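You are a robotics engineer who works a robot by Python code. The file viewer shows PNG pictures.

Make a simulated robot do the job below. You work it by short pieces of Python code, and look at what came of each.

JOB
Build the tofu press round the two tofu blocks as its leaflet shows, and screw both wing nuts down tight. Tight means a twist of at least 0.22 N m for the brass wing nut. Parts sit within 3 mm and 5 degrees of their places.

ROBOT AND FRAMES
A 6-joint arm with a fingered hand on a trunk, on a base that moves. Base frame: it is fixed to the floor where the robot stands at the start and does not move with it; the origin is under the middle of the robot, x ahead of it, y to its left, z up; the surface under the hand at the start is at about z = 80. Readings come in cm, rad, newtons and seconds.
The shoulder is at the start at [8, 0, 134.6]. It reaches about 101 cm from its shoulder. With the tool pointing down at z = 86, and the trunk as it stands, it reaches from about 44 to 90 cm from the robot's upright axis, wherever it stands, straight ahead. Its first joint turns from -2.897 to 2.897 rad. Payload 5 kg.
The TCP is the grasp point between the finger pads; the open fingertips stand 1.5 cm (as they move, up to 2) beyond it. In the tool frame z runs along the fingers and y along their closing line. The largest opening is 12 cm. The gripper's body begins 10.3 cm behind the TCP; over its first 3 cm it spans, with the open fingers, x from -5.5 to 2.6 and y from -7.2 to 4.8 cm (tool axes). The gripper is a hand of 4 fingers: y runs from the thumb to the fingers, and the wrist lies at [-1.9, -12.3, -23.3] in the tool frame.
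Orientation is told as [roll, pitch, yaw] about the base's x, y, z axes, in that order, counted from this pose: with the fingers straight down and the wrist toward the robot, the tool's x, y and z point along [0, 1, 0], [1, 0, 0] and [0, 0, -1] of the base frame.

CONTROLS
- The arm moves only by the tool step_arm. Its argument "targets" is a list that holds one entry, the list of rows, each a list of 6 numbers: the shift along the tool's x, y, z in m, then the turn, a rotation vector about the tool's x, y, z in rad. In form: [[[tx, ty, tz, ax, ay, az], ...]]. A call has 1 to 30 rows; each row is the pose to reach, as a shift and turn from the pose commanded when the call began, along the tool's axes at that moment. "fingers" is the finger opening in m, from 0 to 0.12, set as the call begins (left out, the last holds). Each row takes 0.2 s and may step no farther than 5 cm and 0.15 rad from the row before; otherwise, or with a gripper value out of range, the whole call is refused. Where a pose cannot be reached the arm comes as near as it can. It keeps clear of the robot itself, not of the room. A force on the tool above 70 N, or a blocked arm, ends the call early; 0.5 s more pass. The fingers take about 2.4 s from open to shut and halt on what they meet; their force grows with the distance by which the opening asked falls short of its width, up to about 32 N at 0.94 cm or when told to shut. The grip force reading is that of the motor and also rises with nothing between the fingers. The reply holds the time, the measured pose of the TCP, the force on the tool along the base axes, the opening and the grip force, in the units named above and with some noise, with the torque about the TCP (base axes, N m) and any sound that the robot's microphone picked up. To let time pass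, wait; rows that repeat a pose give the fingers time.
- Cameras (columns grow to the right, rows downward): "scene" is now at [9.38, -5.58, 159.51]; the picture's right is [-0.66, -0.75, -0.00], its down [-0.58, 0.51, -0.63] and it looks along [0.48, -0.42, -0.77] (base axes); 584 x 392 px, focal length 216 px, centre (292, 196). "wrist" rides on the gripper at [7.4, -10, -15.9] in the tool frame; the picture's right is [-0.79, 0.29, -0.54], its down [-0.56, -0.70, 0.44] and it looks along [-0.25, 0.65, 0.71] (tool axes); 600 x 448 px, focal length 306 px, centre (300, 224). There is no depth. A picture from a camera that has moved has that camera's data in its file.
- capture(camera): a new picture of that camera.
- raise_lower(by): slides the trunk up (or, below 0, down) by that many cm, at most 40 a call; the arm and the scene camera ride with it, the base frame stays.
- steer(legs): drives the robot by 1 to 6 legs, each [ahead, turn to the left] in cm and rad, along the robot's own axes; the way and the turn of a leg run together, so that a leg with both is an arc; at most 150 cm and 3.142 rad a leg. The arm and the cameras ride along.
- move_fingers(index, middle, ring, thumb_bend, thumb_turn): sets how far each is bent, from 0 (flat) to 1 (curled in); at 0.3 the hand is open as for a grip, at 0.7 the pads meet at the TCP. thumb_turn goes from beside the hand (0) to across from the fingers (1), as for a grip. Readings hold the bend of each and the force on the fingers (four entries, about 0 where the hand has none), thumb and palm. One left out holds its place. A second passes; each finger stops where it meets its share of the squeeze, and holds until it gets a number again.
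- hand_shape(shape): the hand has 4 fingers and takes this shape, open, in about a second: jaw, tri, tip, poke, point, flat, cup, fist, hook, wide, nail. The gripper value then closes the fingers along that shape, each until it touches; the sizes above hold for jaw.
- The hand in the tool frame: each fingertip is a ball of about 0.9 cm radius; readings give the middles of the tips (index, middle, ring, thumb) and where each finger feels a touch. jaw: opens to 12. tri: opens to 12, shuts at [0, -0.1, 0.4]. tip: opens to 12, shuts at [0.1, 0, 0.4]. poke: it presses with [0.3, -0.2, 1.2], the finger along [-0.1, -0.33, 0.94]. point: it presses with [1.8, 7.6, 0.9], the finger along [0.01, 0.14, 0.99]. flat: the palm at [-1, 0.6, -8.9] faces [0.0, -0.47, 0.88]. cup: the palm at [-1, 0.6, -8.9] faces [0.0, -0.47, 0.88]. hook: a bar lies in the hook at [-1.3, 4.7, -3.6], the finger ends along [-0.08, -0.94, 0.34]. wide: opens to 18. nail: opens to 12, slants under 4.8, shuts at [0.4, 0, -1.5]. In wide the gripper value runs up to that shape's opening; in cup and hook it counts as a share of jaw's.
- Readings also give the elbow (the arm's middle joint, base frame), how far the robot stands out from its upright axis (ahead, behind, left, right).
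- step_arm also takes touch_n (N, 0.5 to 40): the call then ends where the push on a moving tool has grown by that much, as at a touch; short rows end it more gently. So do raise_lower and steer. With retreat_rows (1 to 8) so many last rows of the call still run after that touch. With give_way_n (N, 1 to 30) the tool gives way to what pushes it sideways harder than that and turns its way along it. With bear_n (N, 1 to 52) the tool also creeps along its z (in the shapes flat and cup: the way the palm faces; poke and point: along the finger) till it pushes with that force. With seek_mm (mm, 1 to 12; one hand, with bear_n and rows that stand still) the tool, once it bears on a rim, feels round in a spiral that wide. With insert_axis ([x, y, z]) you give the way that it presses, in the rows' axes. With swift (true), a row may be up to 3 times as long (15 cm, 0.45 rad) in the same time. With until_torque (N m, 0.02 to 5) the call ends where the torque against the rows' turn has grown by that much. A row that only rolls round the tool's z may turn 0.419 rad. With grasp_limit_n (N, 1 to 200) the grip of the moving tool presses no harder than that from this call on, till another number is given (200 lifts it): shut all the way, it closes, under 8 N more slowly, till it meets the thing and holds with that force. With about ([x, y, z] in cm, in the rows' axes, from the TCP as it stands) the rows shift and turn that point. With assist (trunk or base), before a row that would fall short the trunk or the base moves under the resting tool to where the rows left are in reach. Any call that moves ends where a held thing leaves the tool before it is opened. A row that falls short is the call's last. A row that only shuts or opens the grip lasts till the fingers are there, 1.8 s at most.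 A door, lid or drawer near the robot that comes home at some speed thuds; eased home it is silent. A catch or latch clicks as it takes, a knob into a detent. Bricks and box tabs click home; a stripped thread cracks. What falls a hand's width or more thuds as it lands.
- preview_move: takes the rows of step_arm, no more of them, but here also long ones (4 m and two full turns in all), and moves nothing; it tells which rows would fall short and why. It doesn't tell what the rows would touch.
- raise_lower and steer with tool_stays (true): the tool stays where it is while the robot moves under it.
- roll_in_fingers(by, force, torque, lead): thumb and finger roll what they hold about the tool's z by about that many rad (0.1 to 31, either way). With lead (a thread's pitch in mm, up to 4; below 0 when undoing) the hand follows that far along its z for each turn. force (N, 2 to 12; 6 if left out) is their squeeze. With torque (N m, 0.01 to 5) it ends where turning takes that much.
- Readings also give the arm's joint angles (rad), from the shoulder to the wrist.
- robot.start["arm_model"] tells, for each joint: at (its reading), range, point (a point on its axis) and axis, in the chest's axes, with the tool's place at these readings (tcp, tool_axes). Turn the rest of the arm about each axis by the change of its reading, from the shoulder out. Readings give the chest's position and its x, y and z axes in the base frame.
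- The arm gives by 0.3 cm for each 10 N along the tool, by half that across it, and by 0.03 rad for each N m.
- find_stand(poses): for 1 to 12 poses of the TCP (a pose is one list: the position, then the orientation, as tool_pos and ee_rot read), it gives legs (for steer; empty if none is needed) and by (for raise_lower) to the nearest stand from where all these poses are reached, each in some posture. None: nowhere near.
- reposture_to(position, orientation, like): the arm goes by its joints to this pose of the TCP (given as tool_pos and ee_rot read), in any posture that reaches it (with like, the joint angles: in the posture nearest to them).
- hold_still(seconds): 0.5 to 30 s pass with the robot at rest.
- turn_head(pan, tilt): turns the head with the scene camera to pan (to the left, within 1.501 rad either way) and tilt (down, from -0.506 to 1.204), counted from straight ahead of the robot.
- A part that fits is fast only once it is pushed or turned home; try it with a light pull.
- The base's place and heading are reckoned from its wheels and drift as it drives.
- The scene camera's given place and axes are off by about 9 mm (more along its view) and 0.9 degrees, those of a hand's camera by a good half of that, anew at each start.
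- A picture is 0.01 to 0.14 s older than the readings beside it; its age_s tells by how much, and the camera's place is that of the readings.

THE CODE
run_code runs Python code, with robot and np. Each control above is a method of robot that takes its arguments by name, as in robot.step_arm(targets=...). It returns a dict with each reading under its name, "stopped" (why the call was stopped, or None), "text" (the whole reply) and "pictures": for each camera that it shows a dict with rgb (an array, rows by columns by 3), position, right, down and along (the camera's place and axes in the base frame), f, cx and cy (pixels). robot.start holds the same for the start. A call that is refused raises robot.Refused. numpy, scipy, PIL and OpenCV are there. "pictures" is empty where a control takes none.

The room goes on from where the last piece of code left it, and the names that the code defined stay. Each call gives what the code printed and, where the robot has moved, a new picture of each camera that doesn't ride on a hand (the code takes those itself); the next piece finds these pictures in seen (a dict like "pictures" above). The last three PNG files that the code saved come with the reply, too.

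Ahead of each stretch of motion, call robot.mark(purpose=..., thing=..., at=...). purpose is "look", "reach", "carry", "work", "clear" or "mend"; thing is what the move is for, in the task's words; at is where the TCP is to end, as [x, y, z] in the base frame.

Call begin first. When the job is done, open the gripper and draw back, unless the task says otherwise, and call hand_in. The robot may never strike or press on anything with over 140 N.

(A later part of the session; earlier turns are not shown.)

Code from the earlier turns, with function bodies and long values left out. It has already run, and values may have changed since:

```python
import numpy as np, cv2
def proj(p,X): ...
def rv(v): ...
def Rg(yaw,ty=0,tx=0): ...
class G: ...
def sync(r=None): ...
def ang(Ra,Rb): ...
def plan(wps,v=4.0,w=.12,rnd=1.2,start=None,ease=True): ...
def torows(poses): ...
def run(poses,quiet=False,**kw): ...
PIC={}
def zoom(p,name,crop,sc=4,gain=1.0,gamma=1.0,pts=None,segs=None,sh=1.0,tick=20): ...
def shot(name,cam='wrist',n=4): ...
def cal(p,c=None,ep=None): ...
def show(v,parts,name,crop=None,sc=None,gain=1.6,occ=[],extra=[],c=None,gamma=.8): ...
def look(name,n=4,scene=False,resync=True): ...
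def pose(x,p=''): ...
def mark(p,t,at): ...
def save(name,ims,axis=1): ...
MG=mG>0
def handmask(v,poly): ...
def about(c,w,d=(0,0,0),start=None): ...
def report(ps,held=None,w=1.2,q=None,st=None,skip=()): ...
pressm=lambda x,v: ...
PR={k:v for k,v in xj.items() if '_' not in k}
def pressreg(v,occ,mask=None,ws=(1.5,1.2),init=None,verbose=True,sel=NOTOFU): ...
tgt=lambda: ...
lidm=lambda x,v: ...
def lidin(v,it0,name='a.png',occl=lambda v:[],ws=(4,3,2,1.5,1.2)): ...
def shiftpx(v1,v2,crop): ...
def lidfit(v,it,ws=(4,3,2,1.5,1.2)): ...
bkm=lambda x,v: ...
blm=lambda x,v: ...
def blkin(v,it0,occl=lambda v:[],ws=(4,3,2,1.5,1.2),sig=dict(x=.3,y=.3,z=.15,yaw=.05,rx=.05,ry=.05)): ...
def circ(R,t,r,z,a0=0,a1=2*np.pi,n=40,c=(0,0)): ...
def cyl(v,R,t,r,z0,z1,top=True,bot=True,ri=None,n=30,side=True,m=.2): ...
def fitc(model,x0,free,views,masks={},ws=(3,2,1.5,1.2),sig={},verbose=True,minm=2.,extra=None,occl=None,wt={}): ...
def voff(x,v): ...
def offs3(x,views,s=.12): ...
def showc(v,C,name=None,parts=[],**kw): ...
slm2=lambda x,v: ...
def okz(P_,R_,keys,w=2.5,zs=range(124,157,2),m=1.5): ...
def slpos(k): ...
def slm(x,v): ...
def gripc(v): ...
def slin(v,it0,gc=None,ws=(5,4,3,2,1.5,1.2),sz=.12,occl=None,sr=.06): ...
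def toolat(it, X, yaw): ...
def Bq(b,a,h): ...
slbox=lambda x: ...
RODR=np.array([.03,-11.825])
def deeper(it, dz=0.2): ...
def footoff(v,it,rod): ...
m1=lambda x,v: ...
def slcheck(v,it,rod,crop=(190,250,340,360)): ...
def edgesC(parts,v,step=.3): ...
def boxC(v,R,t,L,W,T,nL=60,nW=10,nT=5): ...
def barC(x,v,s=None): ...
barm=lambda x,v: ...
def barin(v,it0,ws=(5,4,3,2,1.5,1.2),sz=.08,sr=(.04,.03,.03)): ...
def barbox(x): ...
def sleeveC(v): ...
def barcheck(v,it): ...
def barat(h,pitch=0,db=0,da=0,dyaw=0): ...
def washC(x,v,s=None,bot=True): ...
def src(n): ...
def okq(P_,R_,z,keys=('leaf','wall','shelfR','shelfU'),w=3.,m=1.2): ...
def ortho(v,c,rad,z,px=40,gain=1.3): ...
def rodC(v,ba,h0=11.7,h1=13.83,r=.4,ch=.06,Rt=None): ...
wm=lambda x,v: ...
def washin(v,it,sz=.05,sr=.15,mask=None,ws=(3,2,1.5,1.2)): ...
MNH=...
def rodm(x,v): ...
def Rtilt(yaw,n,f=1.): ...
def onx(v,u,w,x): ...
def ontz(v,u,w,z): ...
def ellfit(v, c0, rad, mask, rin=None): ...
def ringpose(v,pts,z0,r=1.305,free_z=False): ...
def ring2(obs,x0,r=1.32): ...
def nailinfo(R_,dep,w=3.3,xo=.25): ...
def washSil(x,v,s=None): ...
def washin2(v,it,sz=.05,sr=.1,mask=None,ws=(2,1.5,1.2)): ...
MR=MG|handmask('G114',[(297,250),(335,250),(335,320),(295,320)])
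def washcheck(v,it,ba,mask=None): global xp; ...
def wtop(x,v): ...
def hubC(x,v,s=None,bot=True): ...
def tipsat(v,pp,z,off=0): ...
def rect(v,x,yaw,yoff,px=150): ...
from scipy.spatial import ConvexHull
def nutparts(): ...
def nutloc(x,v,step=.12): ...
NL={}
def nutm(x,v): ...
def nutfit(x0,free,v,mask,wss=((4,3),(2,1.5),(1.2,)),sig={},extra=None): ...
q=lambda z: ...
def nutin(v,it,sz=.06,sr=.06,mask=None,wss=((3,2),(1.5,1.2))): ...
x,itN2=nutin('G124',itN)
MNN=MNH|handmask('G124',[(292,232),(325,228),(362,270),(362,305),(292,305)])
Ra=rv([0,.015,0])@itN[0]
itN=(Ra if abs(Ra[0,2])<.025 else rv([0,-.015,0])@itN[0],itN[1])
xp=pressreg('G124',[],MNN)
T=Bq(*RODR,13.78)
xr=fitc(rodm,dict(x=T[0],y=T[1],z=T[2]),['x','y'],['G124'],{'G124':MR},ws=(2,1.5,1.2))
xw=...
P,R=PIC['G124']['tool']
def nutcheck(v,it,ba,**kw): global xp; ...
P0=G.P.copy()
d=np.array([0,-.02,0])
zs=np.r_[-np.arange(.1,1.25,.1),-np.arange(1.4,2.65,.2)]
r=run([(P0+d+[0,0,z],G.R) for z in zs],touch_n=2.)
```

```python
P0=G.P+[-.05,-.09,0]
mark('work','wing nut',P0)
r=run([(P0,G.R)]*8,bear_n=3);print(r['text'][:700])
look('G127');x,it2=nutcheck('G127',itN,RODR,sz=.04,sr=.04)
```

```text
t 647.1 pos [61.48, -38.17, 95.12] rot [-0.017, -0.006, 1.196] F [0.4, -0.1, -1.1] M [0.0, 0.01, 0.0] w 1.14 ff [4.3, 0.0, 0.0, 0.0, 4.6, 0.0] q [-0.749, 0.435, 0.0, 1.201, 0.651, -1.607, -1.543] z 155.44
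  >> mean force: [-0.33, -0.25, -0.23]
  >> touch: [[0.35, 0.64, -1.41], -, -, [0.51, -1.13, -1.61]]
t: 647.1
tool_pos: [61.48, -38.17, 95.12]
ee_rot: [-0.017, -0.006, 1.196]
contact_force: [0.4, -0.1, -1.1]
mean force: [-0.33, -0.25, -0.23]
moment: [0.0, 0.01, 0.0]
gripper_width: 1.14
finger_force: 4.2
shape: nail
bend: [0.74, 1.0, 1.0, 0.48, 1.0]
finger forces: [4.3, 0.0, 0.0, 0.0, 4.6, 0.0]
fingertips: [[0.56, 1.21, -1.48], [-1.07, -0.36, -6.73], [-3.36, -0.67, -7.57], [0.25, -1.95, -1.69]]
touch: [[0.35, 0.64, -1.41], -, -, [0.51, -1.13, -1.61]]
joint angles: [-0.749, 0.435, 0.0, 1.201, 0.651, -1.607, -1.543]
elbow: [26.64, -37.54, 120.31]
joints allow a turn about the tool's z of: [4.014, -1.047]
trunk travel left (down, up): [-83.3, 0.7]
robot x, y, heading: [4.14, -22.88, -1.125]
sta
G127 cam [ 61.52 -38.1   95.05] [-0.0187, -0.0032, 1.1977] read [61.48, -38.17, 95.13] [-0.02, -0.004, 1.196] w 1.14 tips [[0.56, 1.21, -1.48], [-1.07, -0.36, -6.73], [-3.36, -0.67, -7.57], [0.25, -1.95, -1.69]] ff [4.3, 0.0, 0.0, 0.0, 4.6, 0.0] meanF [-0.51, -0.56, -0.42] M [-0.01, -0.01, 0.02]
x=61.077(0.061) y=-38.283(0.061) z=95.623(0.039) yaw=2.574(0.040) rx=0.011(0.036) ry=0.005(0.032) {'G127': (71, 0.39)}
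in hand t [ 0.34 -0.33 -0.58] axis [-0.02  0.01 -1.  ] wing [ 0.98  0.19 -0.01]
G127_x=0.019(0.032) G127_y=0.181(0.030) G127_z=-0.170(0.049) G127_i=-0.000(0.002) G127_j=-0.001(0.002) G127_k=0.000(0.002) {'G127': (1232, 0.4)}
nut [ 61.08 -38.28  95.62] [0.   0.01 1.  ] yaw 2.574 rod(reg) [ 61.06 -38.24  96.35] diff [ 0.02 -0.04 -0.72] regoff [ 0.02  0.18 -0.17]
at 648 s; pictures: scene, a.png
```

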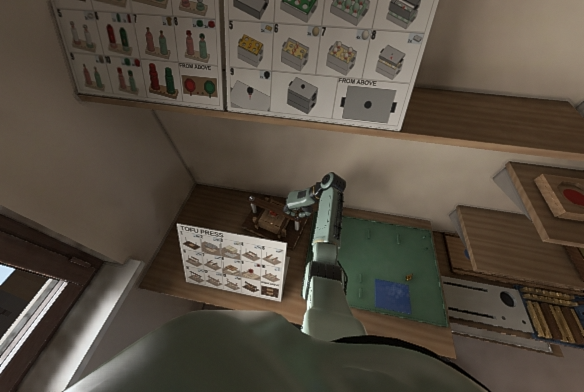

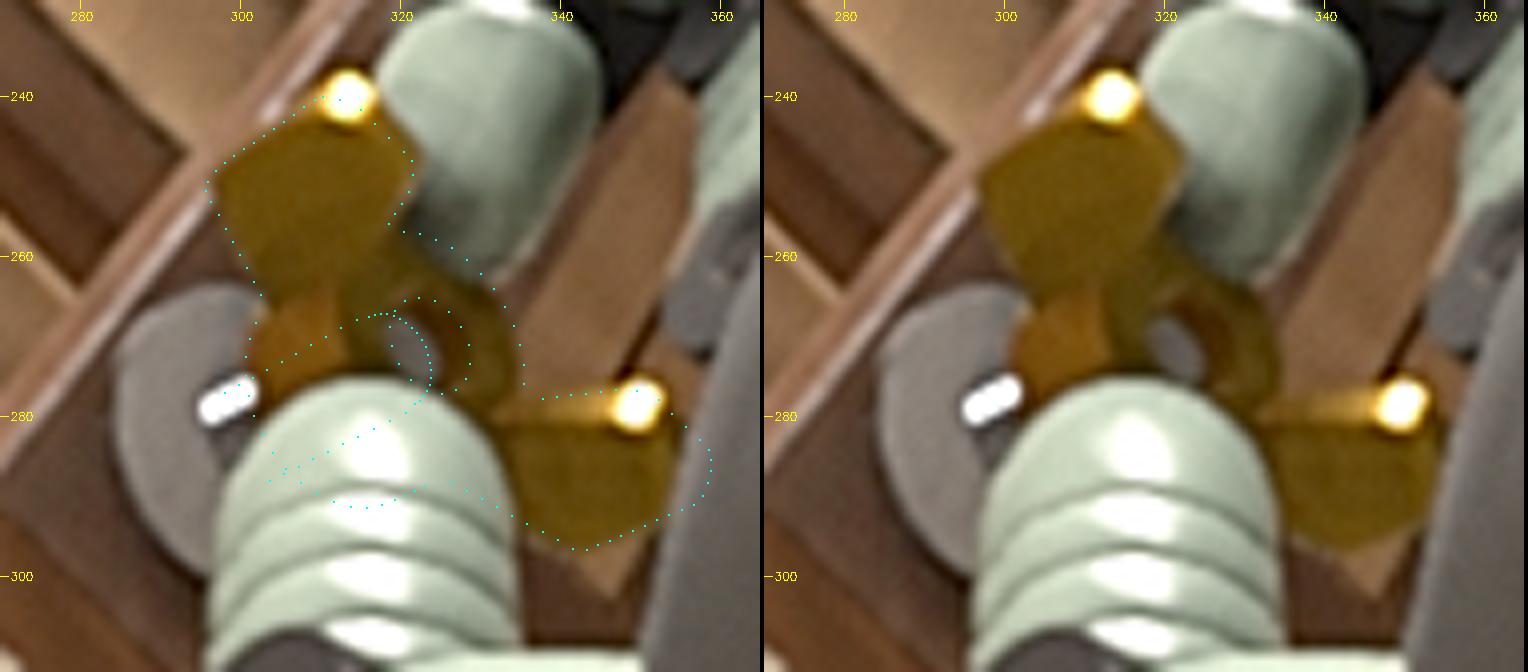

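```python
r=run([(G.P,G.R)]*10,bear_n=3);print(r['text'][:700])
look('G128');x,it2=nutcheck('G128',itN,RODR,sz=.04,sr=.04)
```

```text
t 650.1 pos [61.51, -38.24, 94.42] rot [-0.02, -0.006, 1.195] F [-1.2, 0.6, 3.1] M [0.04, -0.02, 0.01] w 1.14 ff [8.4, 0.0, 0.1, 0.1, 8.7, 0.0] q [-0.747, 0.436, 0.0, 1.175, 0.651, -1.588, -1.56] z 155.44
  >> mean force: [-0.57, -0.23, 0.84]
  >> touch: [[0.32, 0.58, -1.0], -, -, [0.53, -1.22, -1.65]]
t: 650.1
tool_pos: [61.51, -38.24, 94.42]
ee_rot: [-0.02, -0.006, 1.195]
contact_force: [-1.2, 0.6, 3.1]
mean force: [-0.57, -0.23, 0.84]
moment: [0.04, -0.02, 0.01]
gripper_width: 1.14
finger_force: 10.1
shape: nail
bend: [0.74, 1.0, 1.0, 0.48, 1.0]
finger forces: [8.4, 0.0, 0.1, 0.1, 8.7, 0.0]
fingertips: [[0.56, 1.21, -1.48], [-1.06, -0.33, -6.87], [-3.41, -0.52, -7.71], [0.26, -1.91, -1.56]]
touch: [[0.32, 0.58, -1.0], -, -, [0.53, -1.22, -1.65]]
joint angles: [-0.747, 0.436, 0.0, 1.175, 0.651, -1.588, -1.56]
elbow: [26.65, -37.83, 120.19]
joints allow a turn about the tool's z of: [4.014, -1.047]
trunk travel left (down, up): [-83.3, 0.7]
robot x, y, heading: [4.14, -22.88, -1.125]
stan
G128 cam [ 61.32 -38.15  94.42] [-0.0177, -0.0038, 1.1976] read [61.5, -38.25, 94.45] [-0.02, -0.006, 1.195] w 1.15 tips [[0.56, 1.21, -1.48], [-1.06, -0.33, -6.87], [-3.41, -0.52, -7.71], [0.26, -1.91, -1.56]] ff [9.0, 0.1, 0.0, 0.0, 9.5, 0.0] meanF [-1.12, -0.57, 3.14] M [0.05, -0.04, -0.02]
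x=60.869(0.064) y=-38.327(0.058) z=94.993(0.039) yaw=2.567(0.034) rx=0.010(0.036) ry=-0.001(0.028) {'G128': (67, 0.26)}
in hand t [ 0.35 -0.32 -0.58] axis [-0.02  0.01 -1.  ] wing [ 0.98  0.2  -0.02]
G128_x=-0.193(0.029) G128_y=0.191(0.028) G128_z=-0.118(0.046) G128_i=0.000(0.002) G128_j=-0.002(0.002) G128_k=0.000(0.001) {'G128': (1206, 0.33)}
nut [ 60.87 -38.33  94.99] [0.01 0.01 1.  ] yaw 2.567 rod(reg) [ 60.84 -38.23  96.4 ] diff [ 0.02 -0.1  -1.4 ] regoff [-0.19  0.19 -0.12]
at 651 s; pictures: scene, a.png
```

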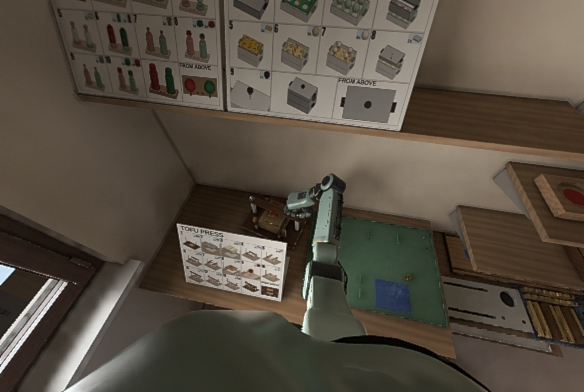

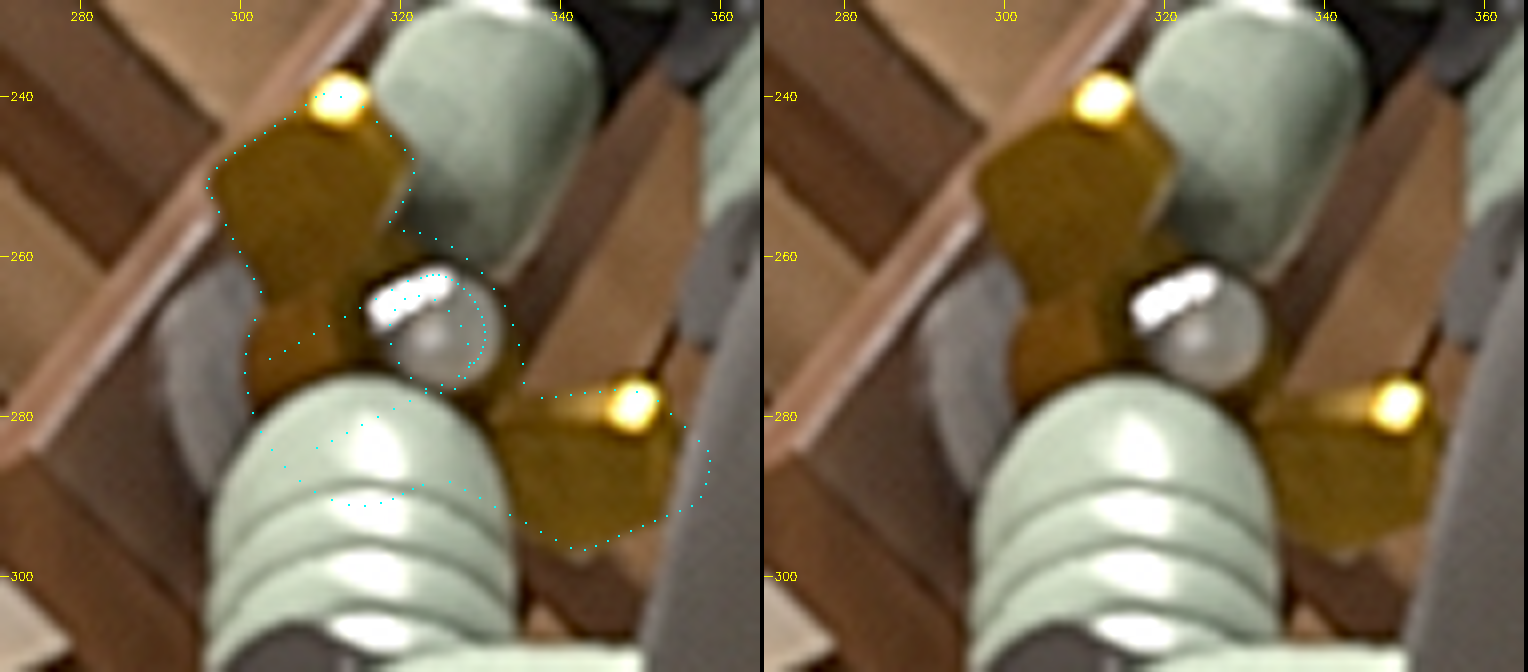

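```python
def turnrows(c,a,w=.14,ease=3):
    n=int(np.ceil(abs(a)/w));ts=np.r_[np.linspace(.3,1,ease,endpoint=False),np.ones(max(n-ease//2-1,1)),.5];ts=np.cumsum(ts)/ts.sum()
    return [about(c,[0,0,-a*t]) for t in ts]
c=G.P+G.R@[.37,-.33,-1.2]+[-.02,-.01,0]
path=turnrows(c,3.3);print(len(path),report(path,None,1.2,skip=('rodR','bar','slR')))
pv=robot.preview_move(targets=[torows(path)])['text'];print(pv[:100])
if pv.startswith('every row'):
    mark('work','wing nut',path[-1][0])
    r=run(path,bear_n=3,until_torque=.15);print(r['text'][:900])
    look('G129');x,it2=nutcheck('G129',it2,RODR,sz=.04,sr=.04)
```

```text
rows 26 mdq 0.19 q4min 1.01 |q6|max 1.90 {} qend [-1.18  0.54  0.    1.01 -0.55 -1.9   2.06]
26 True
would fall short: row 25, 26 (row 25: the arm is stretched; short by 0.2 cm and 1.902 rad; another p
at 651 s; pictures: scene
```

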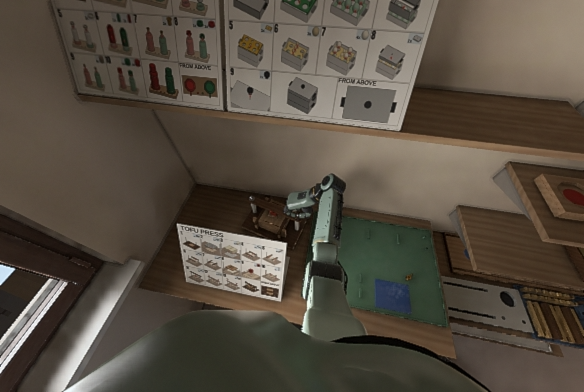

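```python
path=turnrows(c,3.08)
pv=robot.preview_move(targets=[torows(path)])['text'];print(pv[:100])
if pv.startswith('every row'):
    mark('work','wing nut',path[-1][0])
    r=run(path,bear_n=3,until_torque=.15);print(r['text'][:900])
    look('G129');x,it2=nutcheck('G129',it2,RODR,sz=.04,sr=.04)
```

```text
every row is in reach
fingertips at the last pose, as now bent (base frame): [[60.6, -39.9, 95.8], [
t 655.8 pos [60.62, -38.55, 94.29] rot [-0.015, -0.01, -1.881] F [1.1, 1.3, 2.2] M [-0.11, -0.01, 0.02] w 1.15 ff [8.5, 0.1, 0.1, 0.0, 9.5, 0.0] q [-1.197, 0.457, 0.0, 1.136, -0.62, -1.831, 1.855] z 155.42
  >> touch: [[0.28, 0.56, -1.08], -, -, [0.49, -1.18, -1.59]]
t: 655.8
tool_pos: [60.62, -38.55, 94.29]
ee_rot: [-0.015, -0.01, -1.881]
contact_force: [1.1, 1.3, 2.2]
moment: [-0.11, -0.01, 0.02]
gripper_width: 1.15
finger_force: 10.2
shape: nail
bend: [0.74, 1.0, 1.0, 0.48, 1.0]
finger forces: [8.5, 0.1, 0.1, 0.0, 9.5, 0.0]
fingertips: [[0.56, 1.21, -1.48], [-1.14, -0.33, -7.12], [-3.41, -0.52, -7.71], [0.27, -1.87, -1.72]]
touch: [[0.28, 0.56, -1.08], -, -, [0.49, -1.18, -1.59]]
joint angles: [-1.197, 0.457, 0.0, 1.136, -0.62, -1.831, 1.855]
elbow: [28.82, -28.6, 120.64]
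joints allow a turn about the tool's z of: [0.873, -4.014]
trunk travel left (down, up): [-83.3, 0.7]
robot x, y, heading: [4.14, -22.88, -1.125]
stands out: [44.2, 29.6, 59.9, 33.8]
chest position: [3.96, -22.92, 155.42]
chest axes: [[0.432, -0.9019, 0.0], [0.9019, 0.432, -0.0006], [0.0005, 0.0003, 1.0]]
head pan, tilt: [0.949, 0.951]
stops so far: 2
G129 cam [ 60.42 -38.57  94.2 ] [-0.0184, -0.0005, -1.8802] read [60.62, -38.55, 94.3] [-0.017, -0.004, -1.877] w 1.15 tips [[0.56, 1.21, -1.48], [-1.14, -0.33, -7.12], [-3.41, -0.52, -7.71], [0.26, -1.94, -1.6]] ff [7.8, 0.0, 0.0, 0.1, 10.0, 0.1] meanF [0.72, 1.82, 1.1] M [-0.05, 0.01, 0.02]
x=60.921(0.057) y=-38.367(0.059) z=94.777(0.039) yaw=-0.528(0.035) rx=0.017(0.034) ry=0.009(0.031) {'G129': (81, 0.33)}
in hand t [ 0.4  -0.34 -0.58] axis [-0.01  0.02 -1.  ] wing [ 0.98  0.22 -0.01]
G129_x=-0.073(0.021) G129_y=-0.050(0.022) G129_z=-0.231(0.051) G129_i=0.001(0.002) G129_j=0.002(0.002) G129_k=0.001(0.002) {'G129': (737, 0.43)}
nut [ 60.92 -38.37  94.78] [-0.   -0.02  1.  ] yaw -0.528 rod(reg) [ 60.97 -38.47  96.28] diff [-0.05  0.11 -1.51] regoff [-0.07 -0.05 -0.23]
at 656 s; pictures: scene, a.png
```

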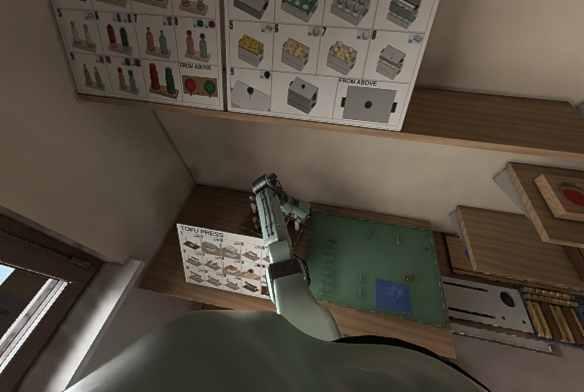

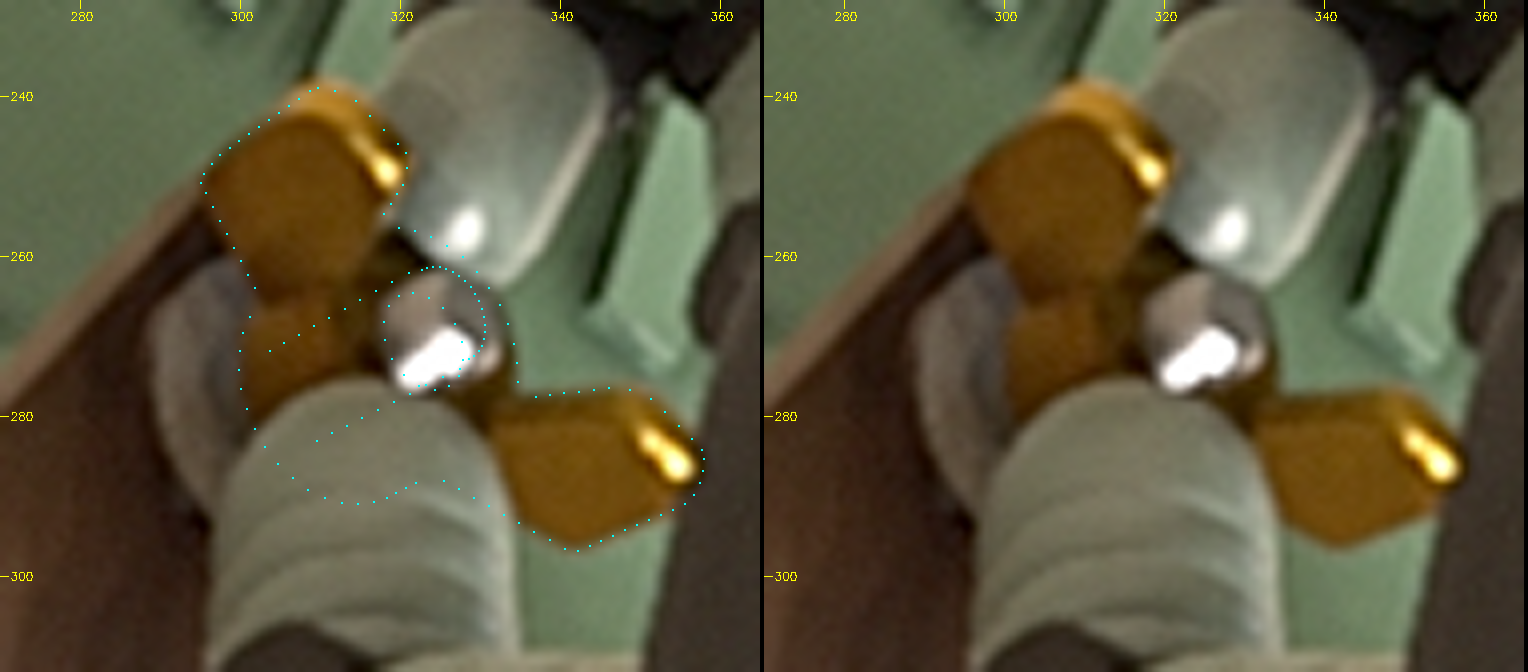

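```python
P0=G.P.copy();mark('work','wing nut',P0)
r=run([(P0+[0,0,z],G.R) for z in(.06,.12,.18,.24,.3,.3,.3)]);print(r['text'][:420])
p=shot('G130','wrist',4);p['ep']=G.ep
save('a.png',[zoom(PIC[v],None,(280,232,362,305),7,2,.8) for v in('G128','G129','G130')])
```

```text
t 657.7 pos [60.47, -38.53, 94.31] rot [-0.017, -0.002, -1.877] F [-0.2, 0.2, -1.4] M [-0.03, 0.0, 0.05] w 1.05 ff [4.3, 0.1, 0.0, 0.1, 4.5, 0.0] q [-1.196, 0.459, 0.0, 1.143, -0.613, -1.834, 1.85] z 155.42
  >> mean force: [0.57, 0.05, -0.95]
  >> touch: [[0.3, 0.58, -1.3], -, -, [0.54, -1.09, -1.56]]
t: 657.7
tool_pos: [60.47, -38.53, 94.31]
ee_rot: [-0.017, -0.002, -1.877]
contact_force: [-0.2, 0.2, -1.4]
mean force: [0.57, 0.05, -0.95]
moment: [-0.03, 0.0, 0.05]
gripper_width: 1.05
finger_force: 4.6
shape: nail
bend: [0.74, 0.99, 1.0, 0.48, 1.0]
finger forces: [4.3, 0.1, 0.0, 0.1, 4.5, 0.0]
fingertips: [[0.4, 1.35, -1.45], [-1.08, -0.28, -6.67], [-3.31, -0.59, -7.61], [0.26, -1.94, -1.6]]
touch: [[0.3, 0.58, -1
at 658 s; pictures: scene, a.png
```

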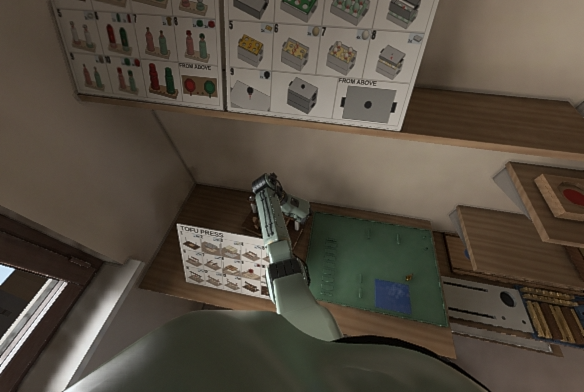

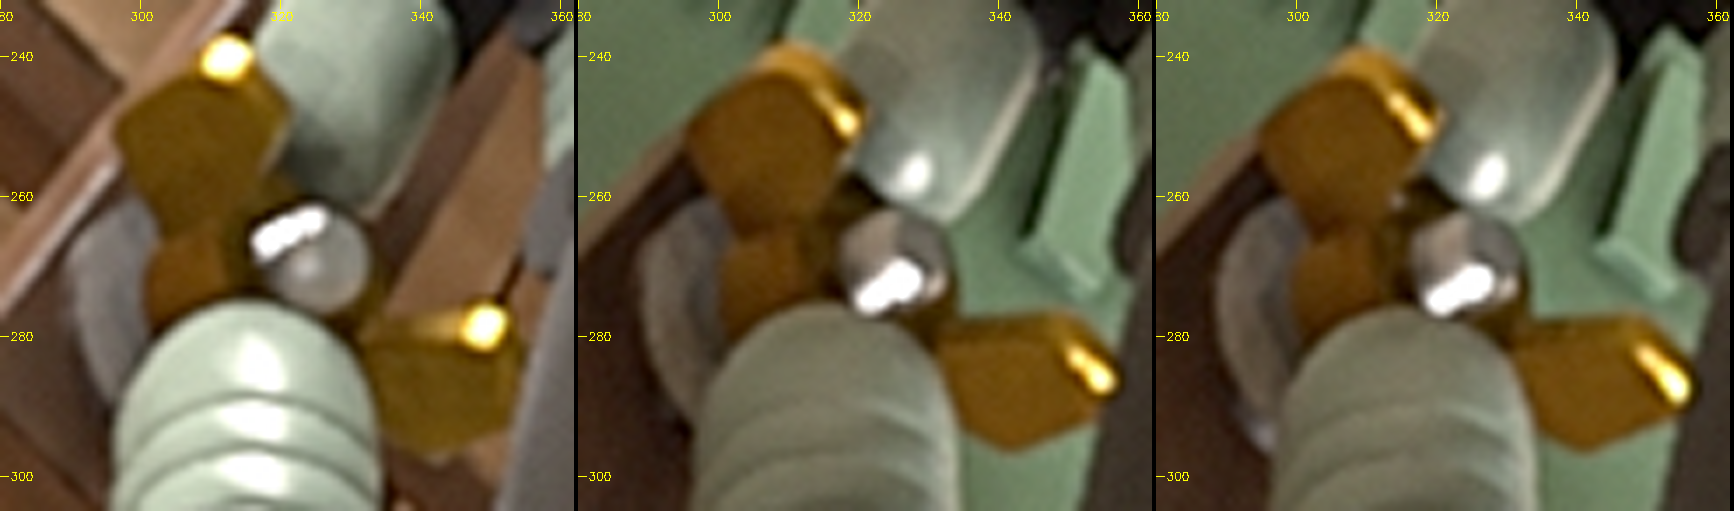

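```python
P0=G.P.copy()
r=run([(P0+[0,0,z],G.R) for z in(.08,.16,.24,.24,.24)]);print(r['text'][:420])
p=shot('G131','wrist',4);p['ep']=G.ep
save('a.png',[zoom(PIC[v],None,(280,232,362,305),7,2,.8) for v in('G129','G130','G131')])
```

```text
t 658.9 pos [60.46, -38.55, 94.69] rot [-0.019, -0.004, -1.879] F [0.2, 0.1, -4.5] M [-0.01, 0.03, 0.01] w 1.0 ff [8.2, 0.1, 0.0, 0.0, 8.0, 0.0] q [-1.194, 0.457, 0.0, 1.15, -0.614, -1.84, 1.845] z 155.42
  >> mean force: [1.08, 1.75, -4.46]
  >> touch: [[0.28, 0.58, -1.08], -, -, [0.5, -1.22, -1.49]]
t: 658.9
tool_pos: [60.46, -38.55, 94.69]
ee_rot: [-0.019, -0.004, -1.879]
contact_force: [0.2, 0.1, -4.5]
mean force: [1.08, 1.75, -4.46]
moment: [-0.01, 0.03, 0.01]
gripper_width: 1.0
finger_force: 10.0
shape: nail
bend: [0.74, 1.0, 1.0, 0.48, 1.0]
finger forces: [8.2, 0.1, 0.0, 0.0, 8.0, 0.0]
fingertips: [[0.51, 1.15, -1.49], [-1.07, -0.3, -6.88], [-3.31, -0.47, -7.7], [0.26, -1.94, -1.6]]
touch: [[0.28, 0.58, -1.
at 659 s; pictures: scene, a.png
```

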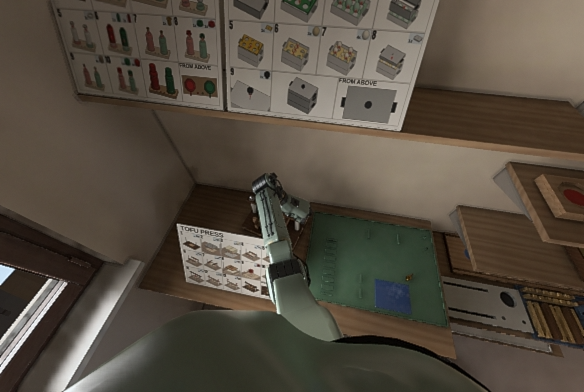

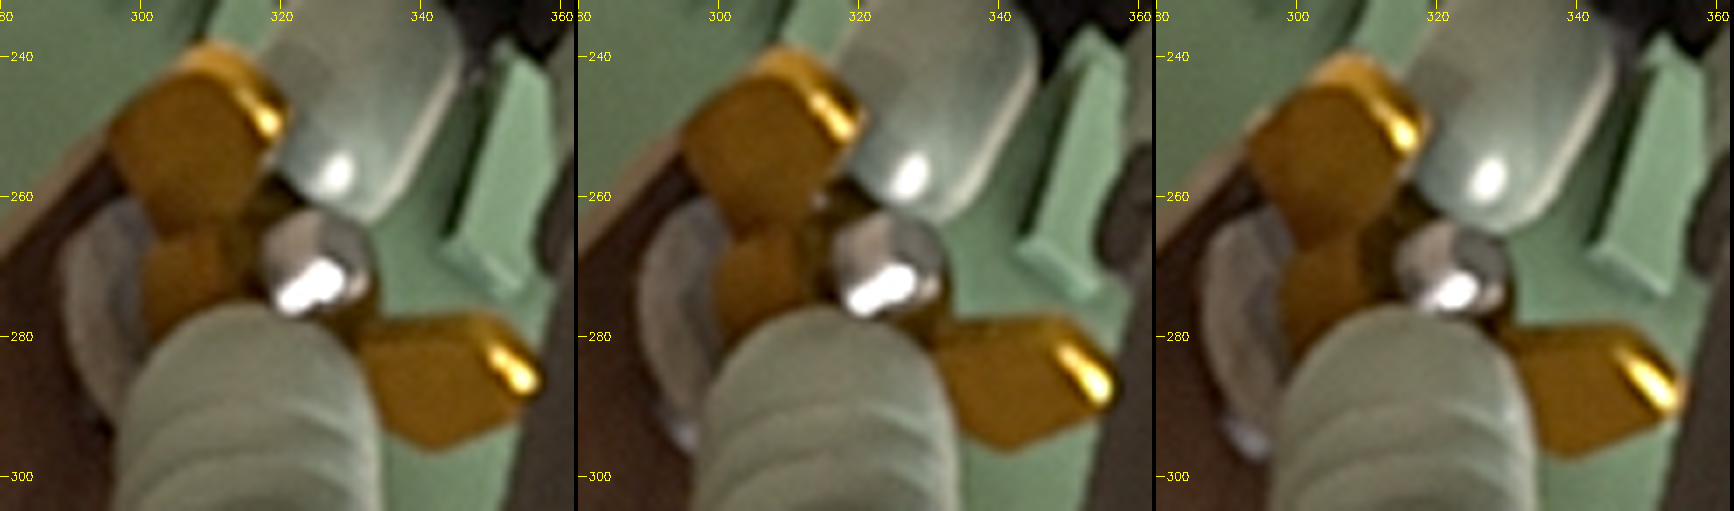

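```python
sync();G.P,G.R=PIC['G131']['tool'];P0,Ra=G.P.copy(),G.R.copy();G.reg=pose(PR)
Tr=Bq(*RODR,13.85);HB=(Tr+[0,0,3.3],Rg(-1.2))
path=[(P0+[0,0,-.15],Ra)]*3+plan([(P0+[0,0,2.9],Ra),HB],v=1.3,w=.13,rnd=.7)
print(report(path,None,3.,skip=('rodR','bar','slR')),np.round([p[0][2] for p in path],1),np.round([ang(p[1],Ra) for p in path],2))
pv=robot.preview_move(targets=[torows(path)])['text'];print(pv[:100])
if pv.startswith('every row'):
    mark('clear','wing nut',HB[0]);r=run(path,fingers=.028)
    G.last=robot.hand_shape(shape='poke');print(G.last['text'][:500])
    look('G132');save('a.png',zoom(PIC['G132'],None,(200,170,420,370),5,1.6,.8))
```

```text
rows 12 mdq 0.12 q4min 1.15 |q6|max 1.90 {} qend [-1.18  0.25  0.    1.62 -0.61 -1.62  1.14]
True [94.5 94.5 94.5 95.1 96.3 97.4 98.  98.5 98.9 99.3 99.7 99.9] [0.   0.   0.   0.   0.   0.02 0.13 0.26 0.39 0.51 0.63 0.68]
every row is in reach
fingertips at the last pose, as now bent (base frame): [[62.0, -39.3, 101.5], 
t 661.8 pos [61.06, -38.33, 100.02] rot [-0.002, -0.007, -1.203] F [0.3, -0.5, -0.1] M [0.0, 0.03, 0.03] w 2.87 ff [0.1, 0.0, 0.0, 0.1, 0.0, 0.0] q [-1.18, 0.251, 0.0, 1.618, -0.618, -1.628, 1.145] z 155.39
t: 663.4
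tool_pos: [61.08, -38.31, 100.04]
ee_rot: [-0.002, -0.007, -1.205]
contact_force: [-0.8, -0.1, 0.5]
moment: [0.01, -0.01, 0.03]
gripper_width: 0.02
finger_force: 0.0
shape: poke
bend: [0.68, 0.9, 0.93, 1.0, 0.96]
finger forces: [0.1, 0.1, 0.0, 0.0, 0.0, 0.0]
fingertips: [[0.25, 0.62, 0.41], [-1.14, -0.45, -5.09], [-3.29, -0.79, -6.08], [1.22, -0.08, -4.5]]
joint angles: [-1.182, 0.253, 0.0, 1.618, -0.618, -1.628, 1.147]
elbow: [21.02, -29.23, 116.82]
trunk travel left (down, up): [-83.3
G132 cam [ 61.11 -38.47 100.03] [-0.001, -0.0044, -1.2035] read [61.08, -38.33, 100.01] [-0.002, -0.007, -1.205] w 0.02 tips [[0.3, 0.19, 0.44], [-1.2, -0.41, -5.69], [-3.38, -0.75, -6.53], [0.77, -0.29, -4.96]] ff [0.0, 0.0, 0.0, 0.1, 0.1, 0.0] meanF [0.11, -0.14, 0.01] M [0.01, -0.03, -0.02]
at 664 s; pictures: scene, a.png
```

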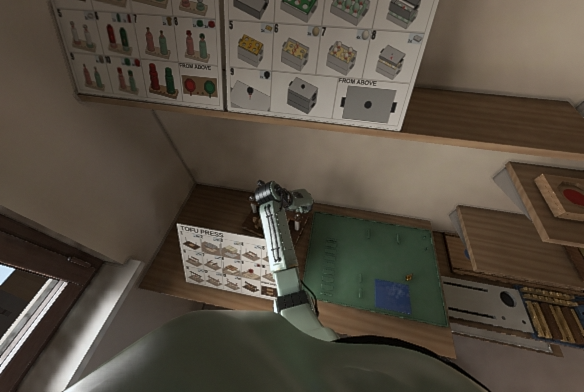

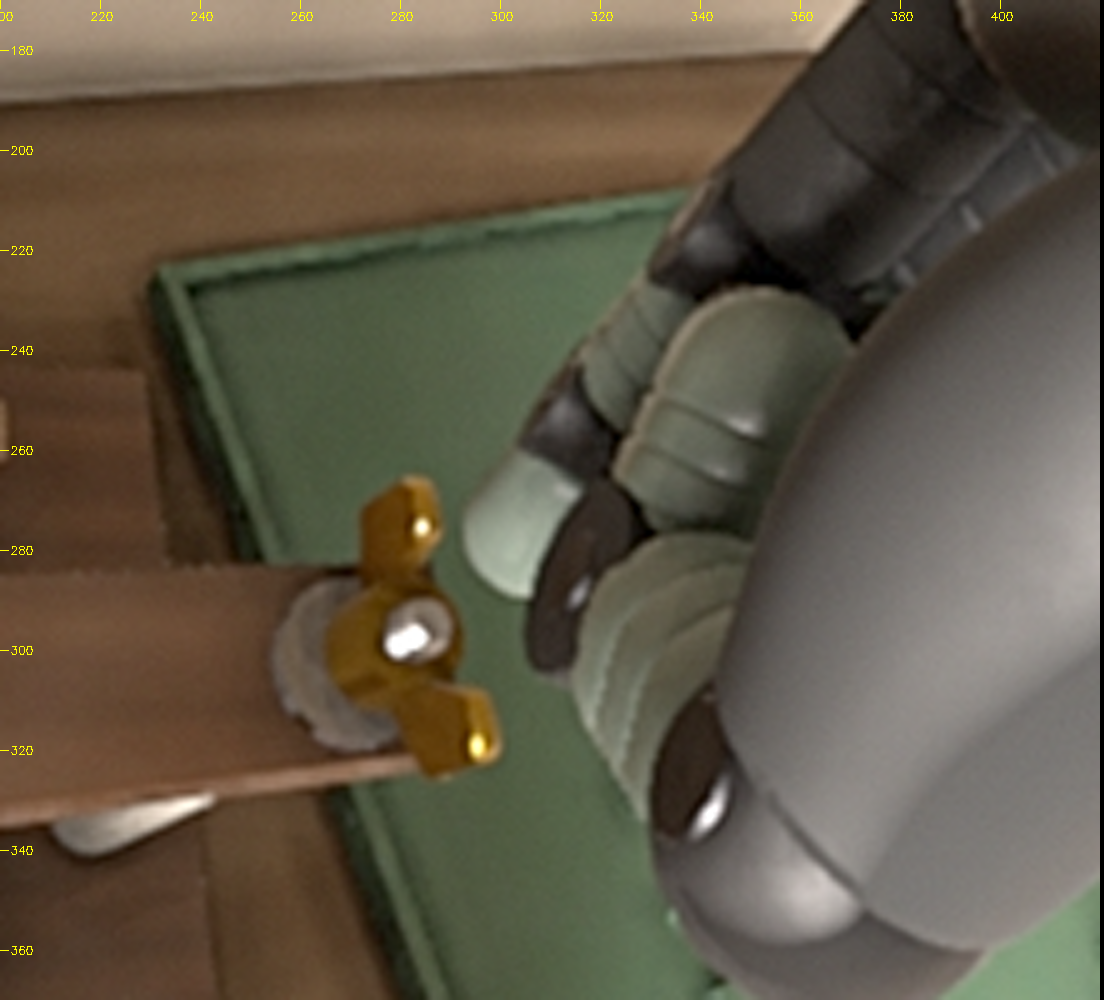

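```python
MPOKE=MG|handmask('G132',[(290,272),(300,258),(340,200),(400,130),(420,200),(420,380),(345,380),(328,338),(303,305),(303,292),(294,288)])
def wsil(v,t,a=1.25):
    c=cal(PIC[v])['position']-t;p0=np.arctan2(c[1],c[0]);I=np.eye(3)
    return np.vstack([circ(I,t,1.305,0,p0-a,p0+a,24),circ(I,t,1.305,-.28,p0-a,p0+a,24)])
def nutstate(v,T,Ln,yaw,mask,Lw=2.05,first=(4,3),sigL=.3,save_='a.png'):
    x=dict(x=T[0],y=T[1],Ln=Ln,yaw=yaw,Lw=Lw);x0=dict(x)
    def nx_(x): return dict(x=x['x'],y=x['y'],z=T[2]-x['Ln'],yaw=x['yaw'])
    def md(x,v): return np.vstack([nutm(nx_(x),v),wsil(v,np.array([x['x'],x['y'],T[2]-x['Lw']]))[keep],rodC(v,(0,0),-.4,0,Rt=(np.eye(3),np.array([x['x'],x['y'],T[2]])))[20:]])
    for ws in (first,(2,1.5),(1.2,)):
        L=nutloc(nx_(x),v);NL[v]=L[np.hypot(L[:,0],L[:,1])>.5]
        W_=wsil(v,np.array([x['x'],x['y'],T[2]-x['Lw']]));R_,t_=pose(nx_(x));cam=cal(PIC[v]);uv=np.c_[proj(cam,W_[:,:3]),np.ones(len(W_))]
        keep=np.all([(uv@ConvexHull(proj(cam,p@R_.T+t_)).equations.T).max(1)>1.5 for p in nutparts()],0)
        x=fitc(md,x,['x','y','Ln','yaw','Lw'],[v],{v:mask},ws=ws,verbose=ws==(1.2,),extra=lambda y:[(y['Lw']-x0['Lw'])/.1,(y['Ln']-x0['Ln'])/sigL])
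    im=showc(v,md(x,v),sc=10,gain=1.8)
    if save_: save(save_,im)
    return x
G.reg=pose(PR);Tr=Bq(*RODR,13.85)
ns=nutstate('G132',Tr,1.55,-.53,MPOKE)
print(Tr,ontz('G132',304.5,277.5,.44))
```

```text
x=61.080(0.033) y=-38.342(0.057) Ln=1.498(0.104) yaw=-0.545(0.031) Lw=2.064(0.090) {'G132': (118, 0.22)}
[ 61.04 -38.42  96.59] [0.39 0.   0.44]
at 664 s; pictures: a.png
```

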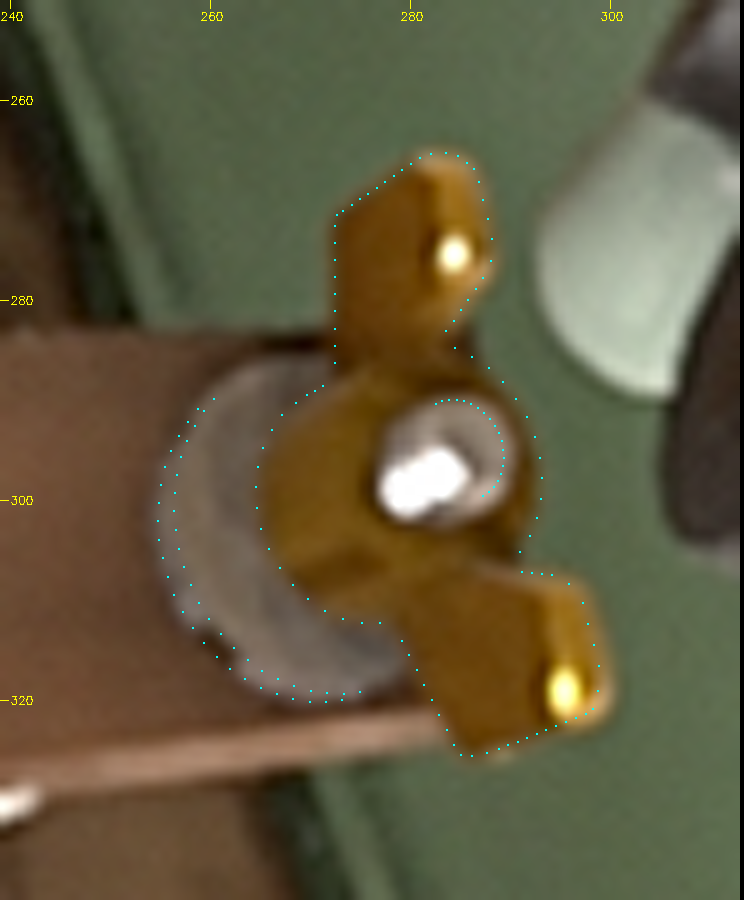

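```python
BALL=np.array([.33,.12,.44]);Rp=Rg(-1.2)
class SP: pass
SP.c=np.array([61.08,-38.36]);SP.th=-.545+np.pi/2+.25;SP.z=95.05+1.95;SP.r=2.02;SP.R=Rp
def spinpose(th,z,r=None): r=r or SP.r;return (np.r_[SP.c+r*np.array([np.cos(th),np.sin(th)]),z]-SP.R@BALL,SP.R)
def spinrows(turns,lead,n=14):
    N=int(np.ceil(turns*n));ths=SP.th-np.arange(1,N+1)*turns*2*np.pi/N;zs=SP.z-lead*np.arange(1,N+1)*turns/N
    return [spinpose(t,z) for t,z in zip(ths,zs)],ths,zs
S0=spinpose(SP.th,SP.z)
mark('reach','wing nut',S0[0])
r=run(plan([(S0[0]+[0,0,1.3],Rp),S0],v=.8,rnd=.7),touch_n=3)
assert not r['stopped']
rows,ths,zs=spinrows(1.5,.125)
mark('work','wing nut',rows[-1][0]);r=run(rows,touch_n=4);print(r['text'][:500])
if not r['stopped']: SP.th,SP.z=ths[-1],zs[-1]
look('G133',resync=False);save('a.png',zoom(PIC['G133'],None,(230,200,380,350),7,1.6,.8));print(SP.th,(SP.th-.587)%np.pi)
```

```text
t 666.0 pos [61.32, -36.18, 97.34] rot [0.0, 0.0, -1.198] F [0.0, 1.0, -0.4] M [0.0, -0.01, -0.01] w 0.02 ff [0.1, 0.1, 0.0, 0.1, 0.0, 0.1] q [-1.222, 0.251, 0.0, 1.541, -0.618, -1.585, 1.22] z 155.39
t 674.0 pos [60.1, -40.23, 97.19] rot [0.0, 0.0, -1.198] F [0.7, -0.4, -0.2] M [-0.01, -0.03, 0.01] w 0.02 ff [1.4, 0.0, 0.0, 0.1, 0.0, 0.0] q [-1.14, 0.215, 0.0, 1.588, -0.599, -1.548, 1.148] z 155.39
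  >> touch: [[-0.07, -0.24, 0.4], -, -, -]
t: 674.0
tool_pos: [60.1, -40.23, 97.19]
ee_rot: [0.0, 0.0, -1.198]
contact_force: [0.7, -0.4, -0.2]
moment: [-0.01, -0.03, 0.01]
gripper_width: 0.02
finger_force: 0.0
shape: poke
bend: [0.71, 0.93, 0.95, 1.0, 1.0]
finger forces: [1.4, 0.0, 0.0, 0.1, 0.0, 0.0]
fingertips: [[0.28, 0.48, 0.33], [-1.2, -0.41, -5.69], [-3.38, -0.75, -6.53], [0.88, -0.41, -4.94]]
touch: [[-0.07, -0.24, 0.4], -, -, -]
joint angles: [-1.14, 0.215, 0.0, 1.588, -0.599, -1.548, 1.148]
elbow: [19.97, -29.63, 116.52]
joints
G133 cam [ 60.16 -40.32  97.32] [0.0008, 0.0008, -1.1977] read [60.07, -40.25, 97.21] [0.003, 0.0, -1.198] w 0.02 tips [[0.55, -0.23, 0.12], [-1.2, -0.41, -5.69], [-3.38, -0.75, -6.53], [0.88, -0.41, -4.94]] ff [2.9, 0.0, 0.0, 0.0, 0.0, 0.0] meanF [1.51, -2.11, -0.64] M [-0.02, 0.02, 0.02]
-8.148981633974483 0.6887963267948969
at 675 s; pictures: scene, a.png
```

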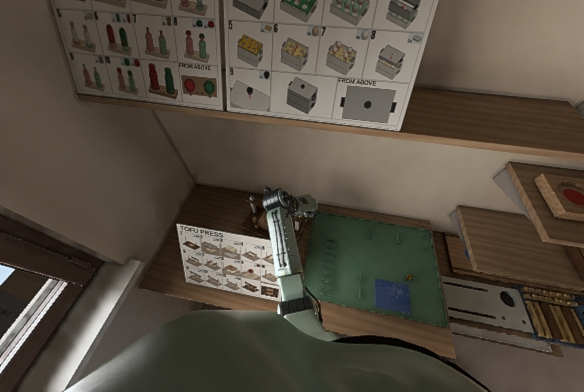

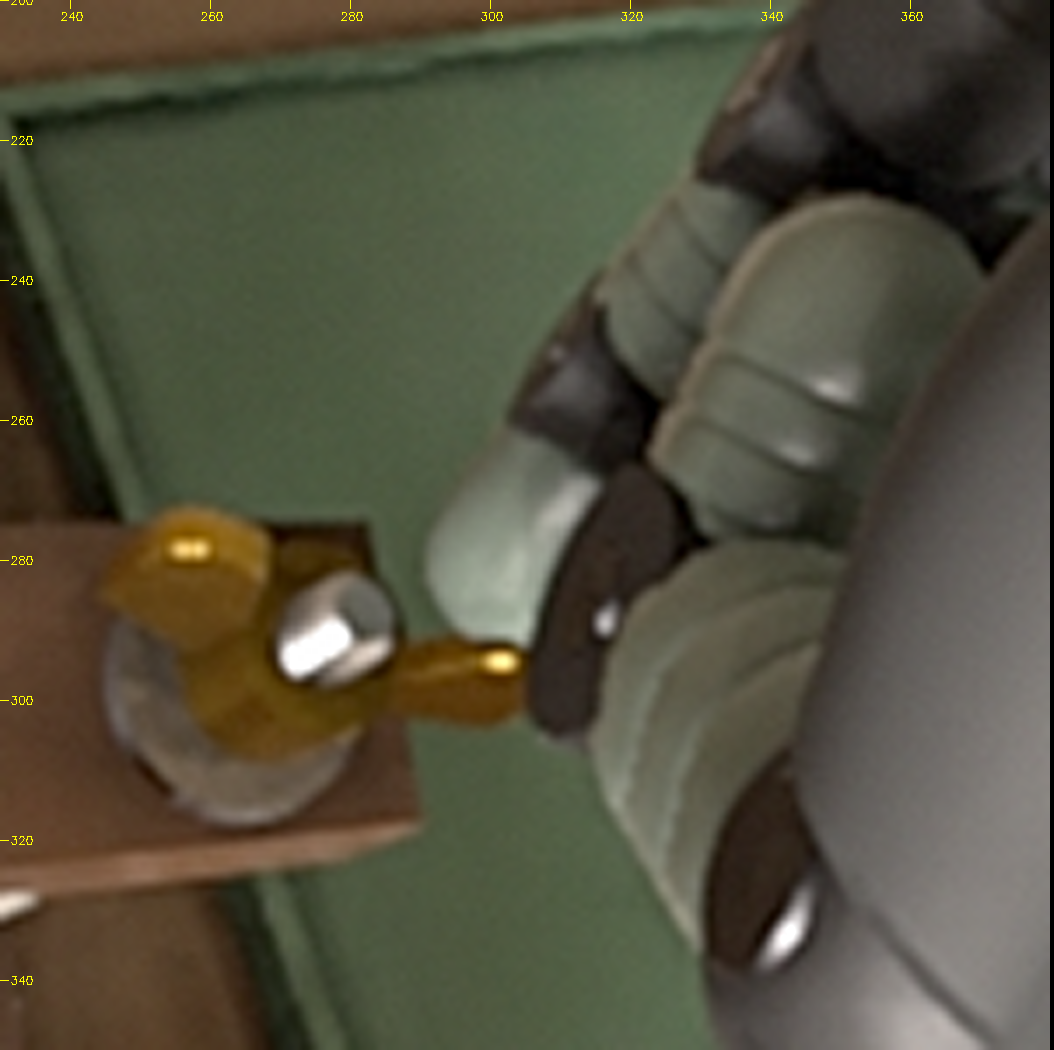

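```python
ns2=nutstate('G133',Tr,1.75,.69,MPOKE|handmask('G133',[(288,275),(305,262),(310,292),(296,291)]))
print(G.last['text'][:600]);print(ontz('G133',302.5,281,.3))
```

```text
x=61.126(0.042) y=-38.381(0.054) Ln=1.714(0.128) yaw=0.765(0.040) Lw=2.083(0.089) {'G133': (102, 0.39)}
t: 674.6
tool_pos: [60.07, -40.25, 97.21]
ee_rot: [0.003, 0.0, -1.198]
contact_force: [1.7, -3.9, -1.6]
mean force: [1.51, -2.11, -0.64]
moment: [-0.02, 0.02, 0.02]
gripper_width: 0.02
finger_force: 0.0
shape: poke
bend: [0.72, 0.93, 0.95, 1.0, 1.0]
finger forces: [2.9, 0.0, 0.0, 0.0, 0.0, 0.0]
fingertips: [[0.55, -0.23, 0.12], [-1.2, -0.41, -5.69], [-3.38, -0.75, -6.53], [0.88, -0.41, -4.94]]
touch: [[0.33, -0.9, 0.16], -, -, -]
joint angles: [-1.14, 0.215, 0.0, 1.59, -0.6, -1.548, 1.148]
elbow: [19.91, -29.89, 116.27]
trunk travel left (down, up): [-83.3, 0.7]
robot x, y, heading: [4.15, -22
[ 0.51 -0.41  0.3 ]
at 675 s; pictures: a.png
```

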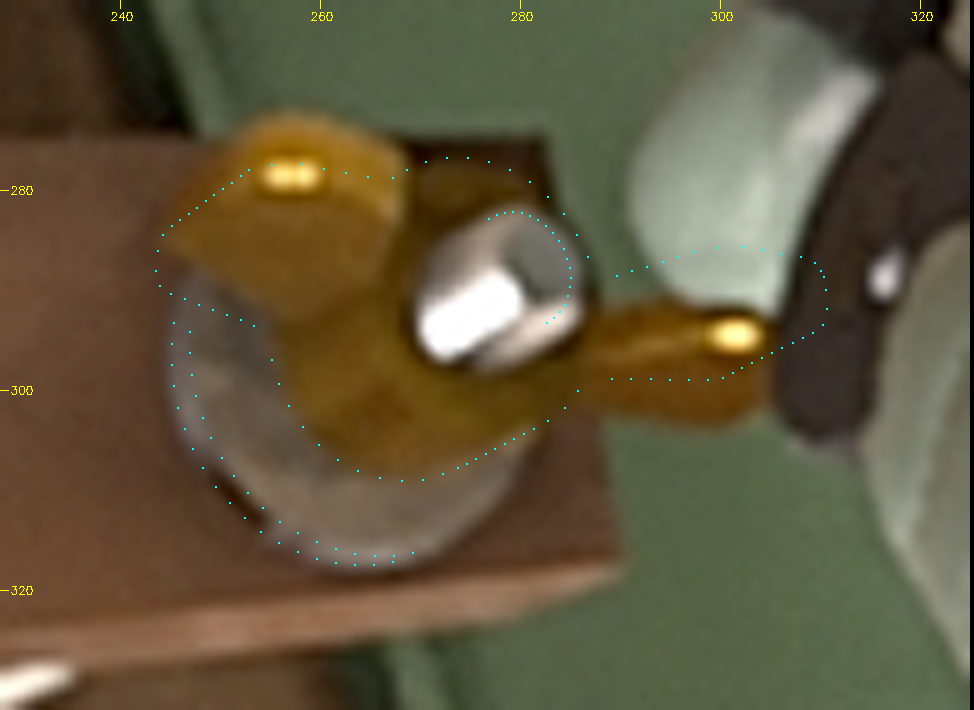

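```python
ns2=nutstate('G133',Tr,1.8,.53,MPOKE|handmask('G133',[(288,275),(305,262),(310,290),(296,289)]),first=(3,2))
G.last=robot.hold_still(seconds=.5);print(G.last['text'][:480])
```

```text
x=61.116(0.041) y=-38.388(0.053) Ln=1.702(0.120) yaw=0.599(0.042) Lw=2.089(0.088) {'G133': (110, 0.37)}
t: 675.2
tool_pos: [60.05, -40.29, 97.2]
ee_rot: [0.001, 0.0, -1.198]
contact_force: [0.5, -3.6, -0.1]
mean force: [0.57, -3.46, -0.16]
moment: [-0.01, 0.01, -0.05]
gripper_width: 0.02
finger_force: 0.1
shape: poke
bend: [0.73, 0.93, 0.95, 1.0, 1.0]
finger forces: [3.2, 0.0, 0.1, 0.0, 0.0, 0.0]
fingertips: [[0.5, -0.53, 0.15], [-1.2, -0.41, -5.69], [-3.38, -0.75, -6.53], [0.88, -0.41, -4.94]]
touch: [[0.33, -1.3, 0.21], -, -, -]
joint angles: [-1.14, 0.213, 0.0, 1.59, -0.6, -
at 675 s; pictures: scene, a.png
```

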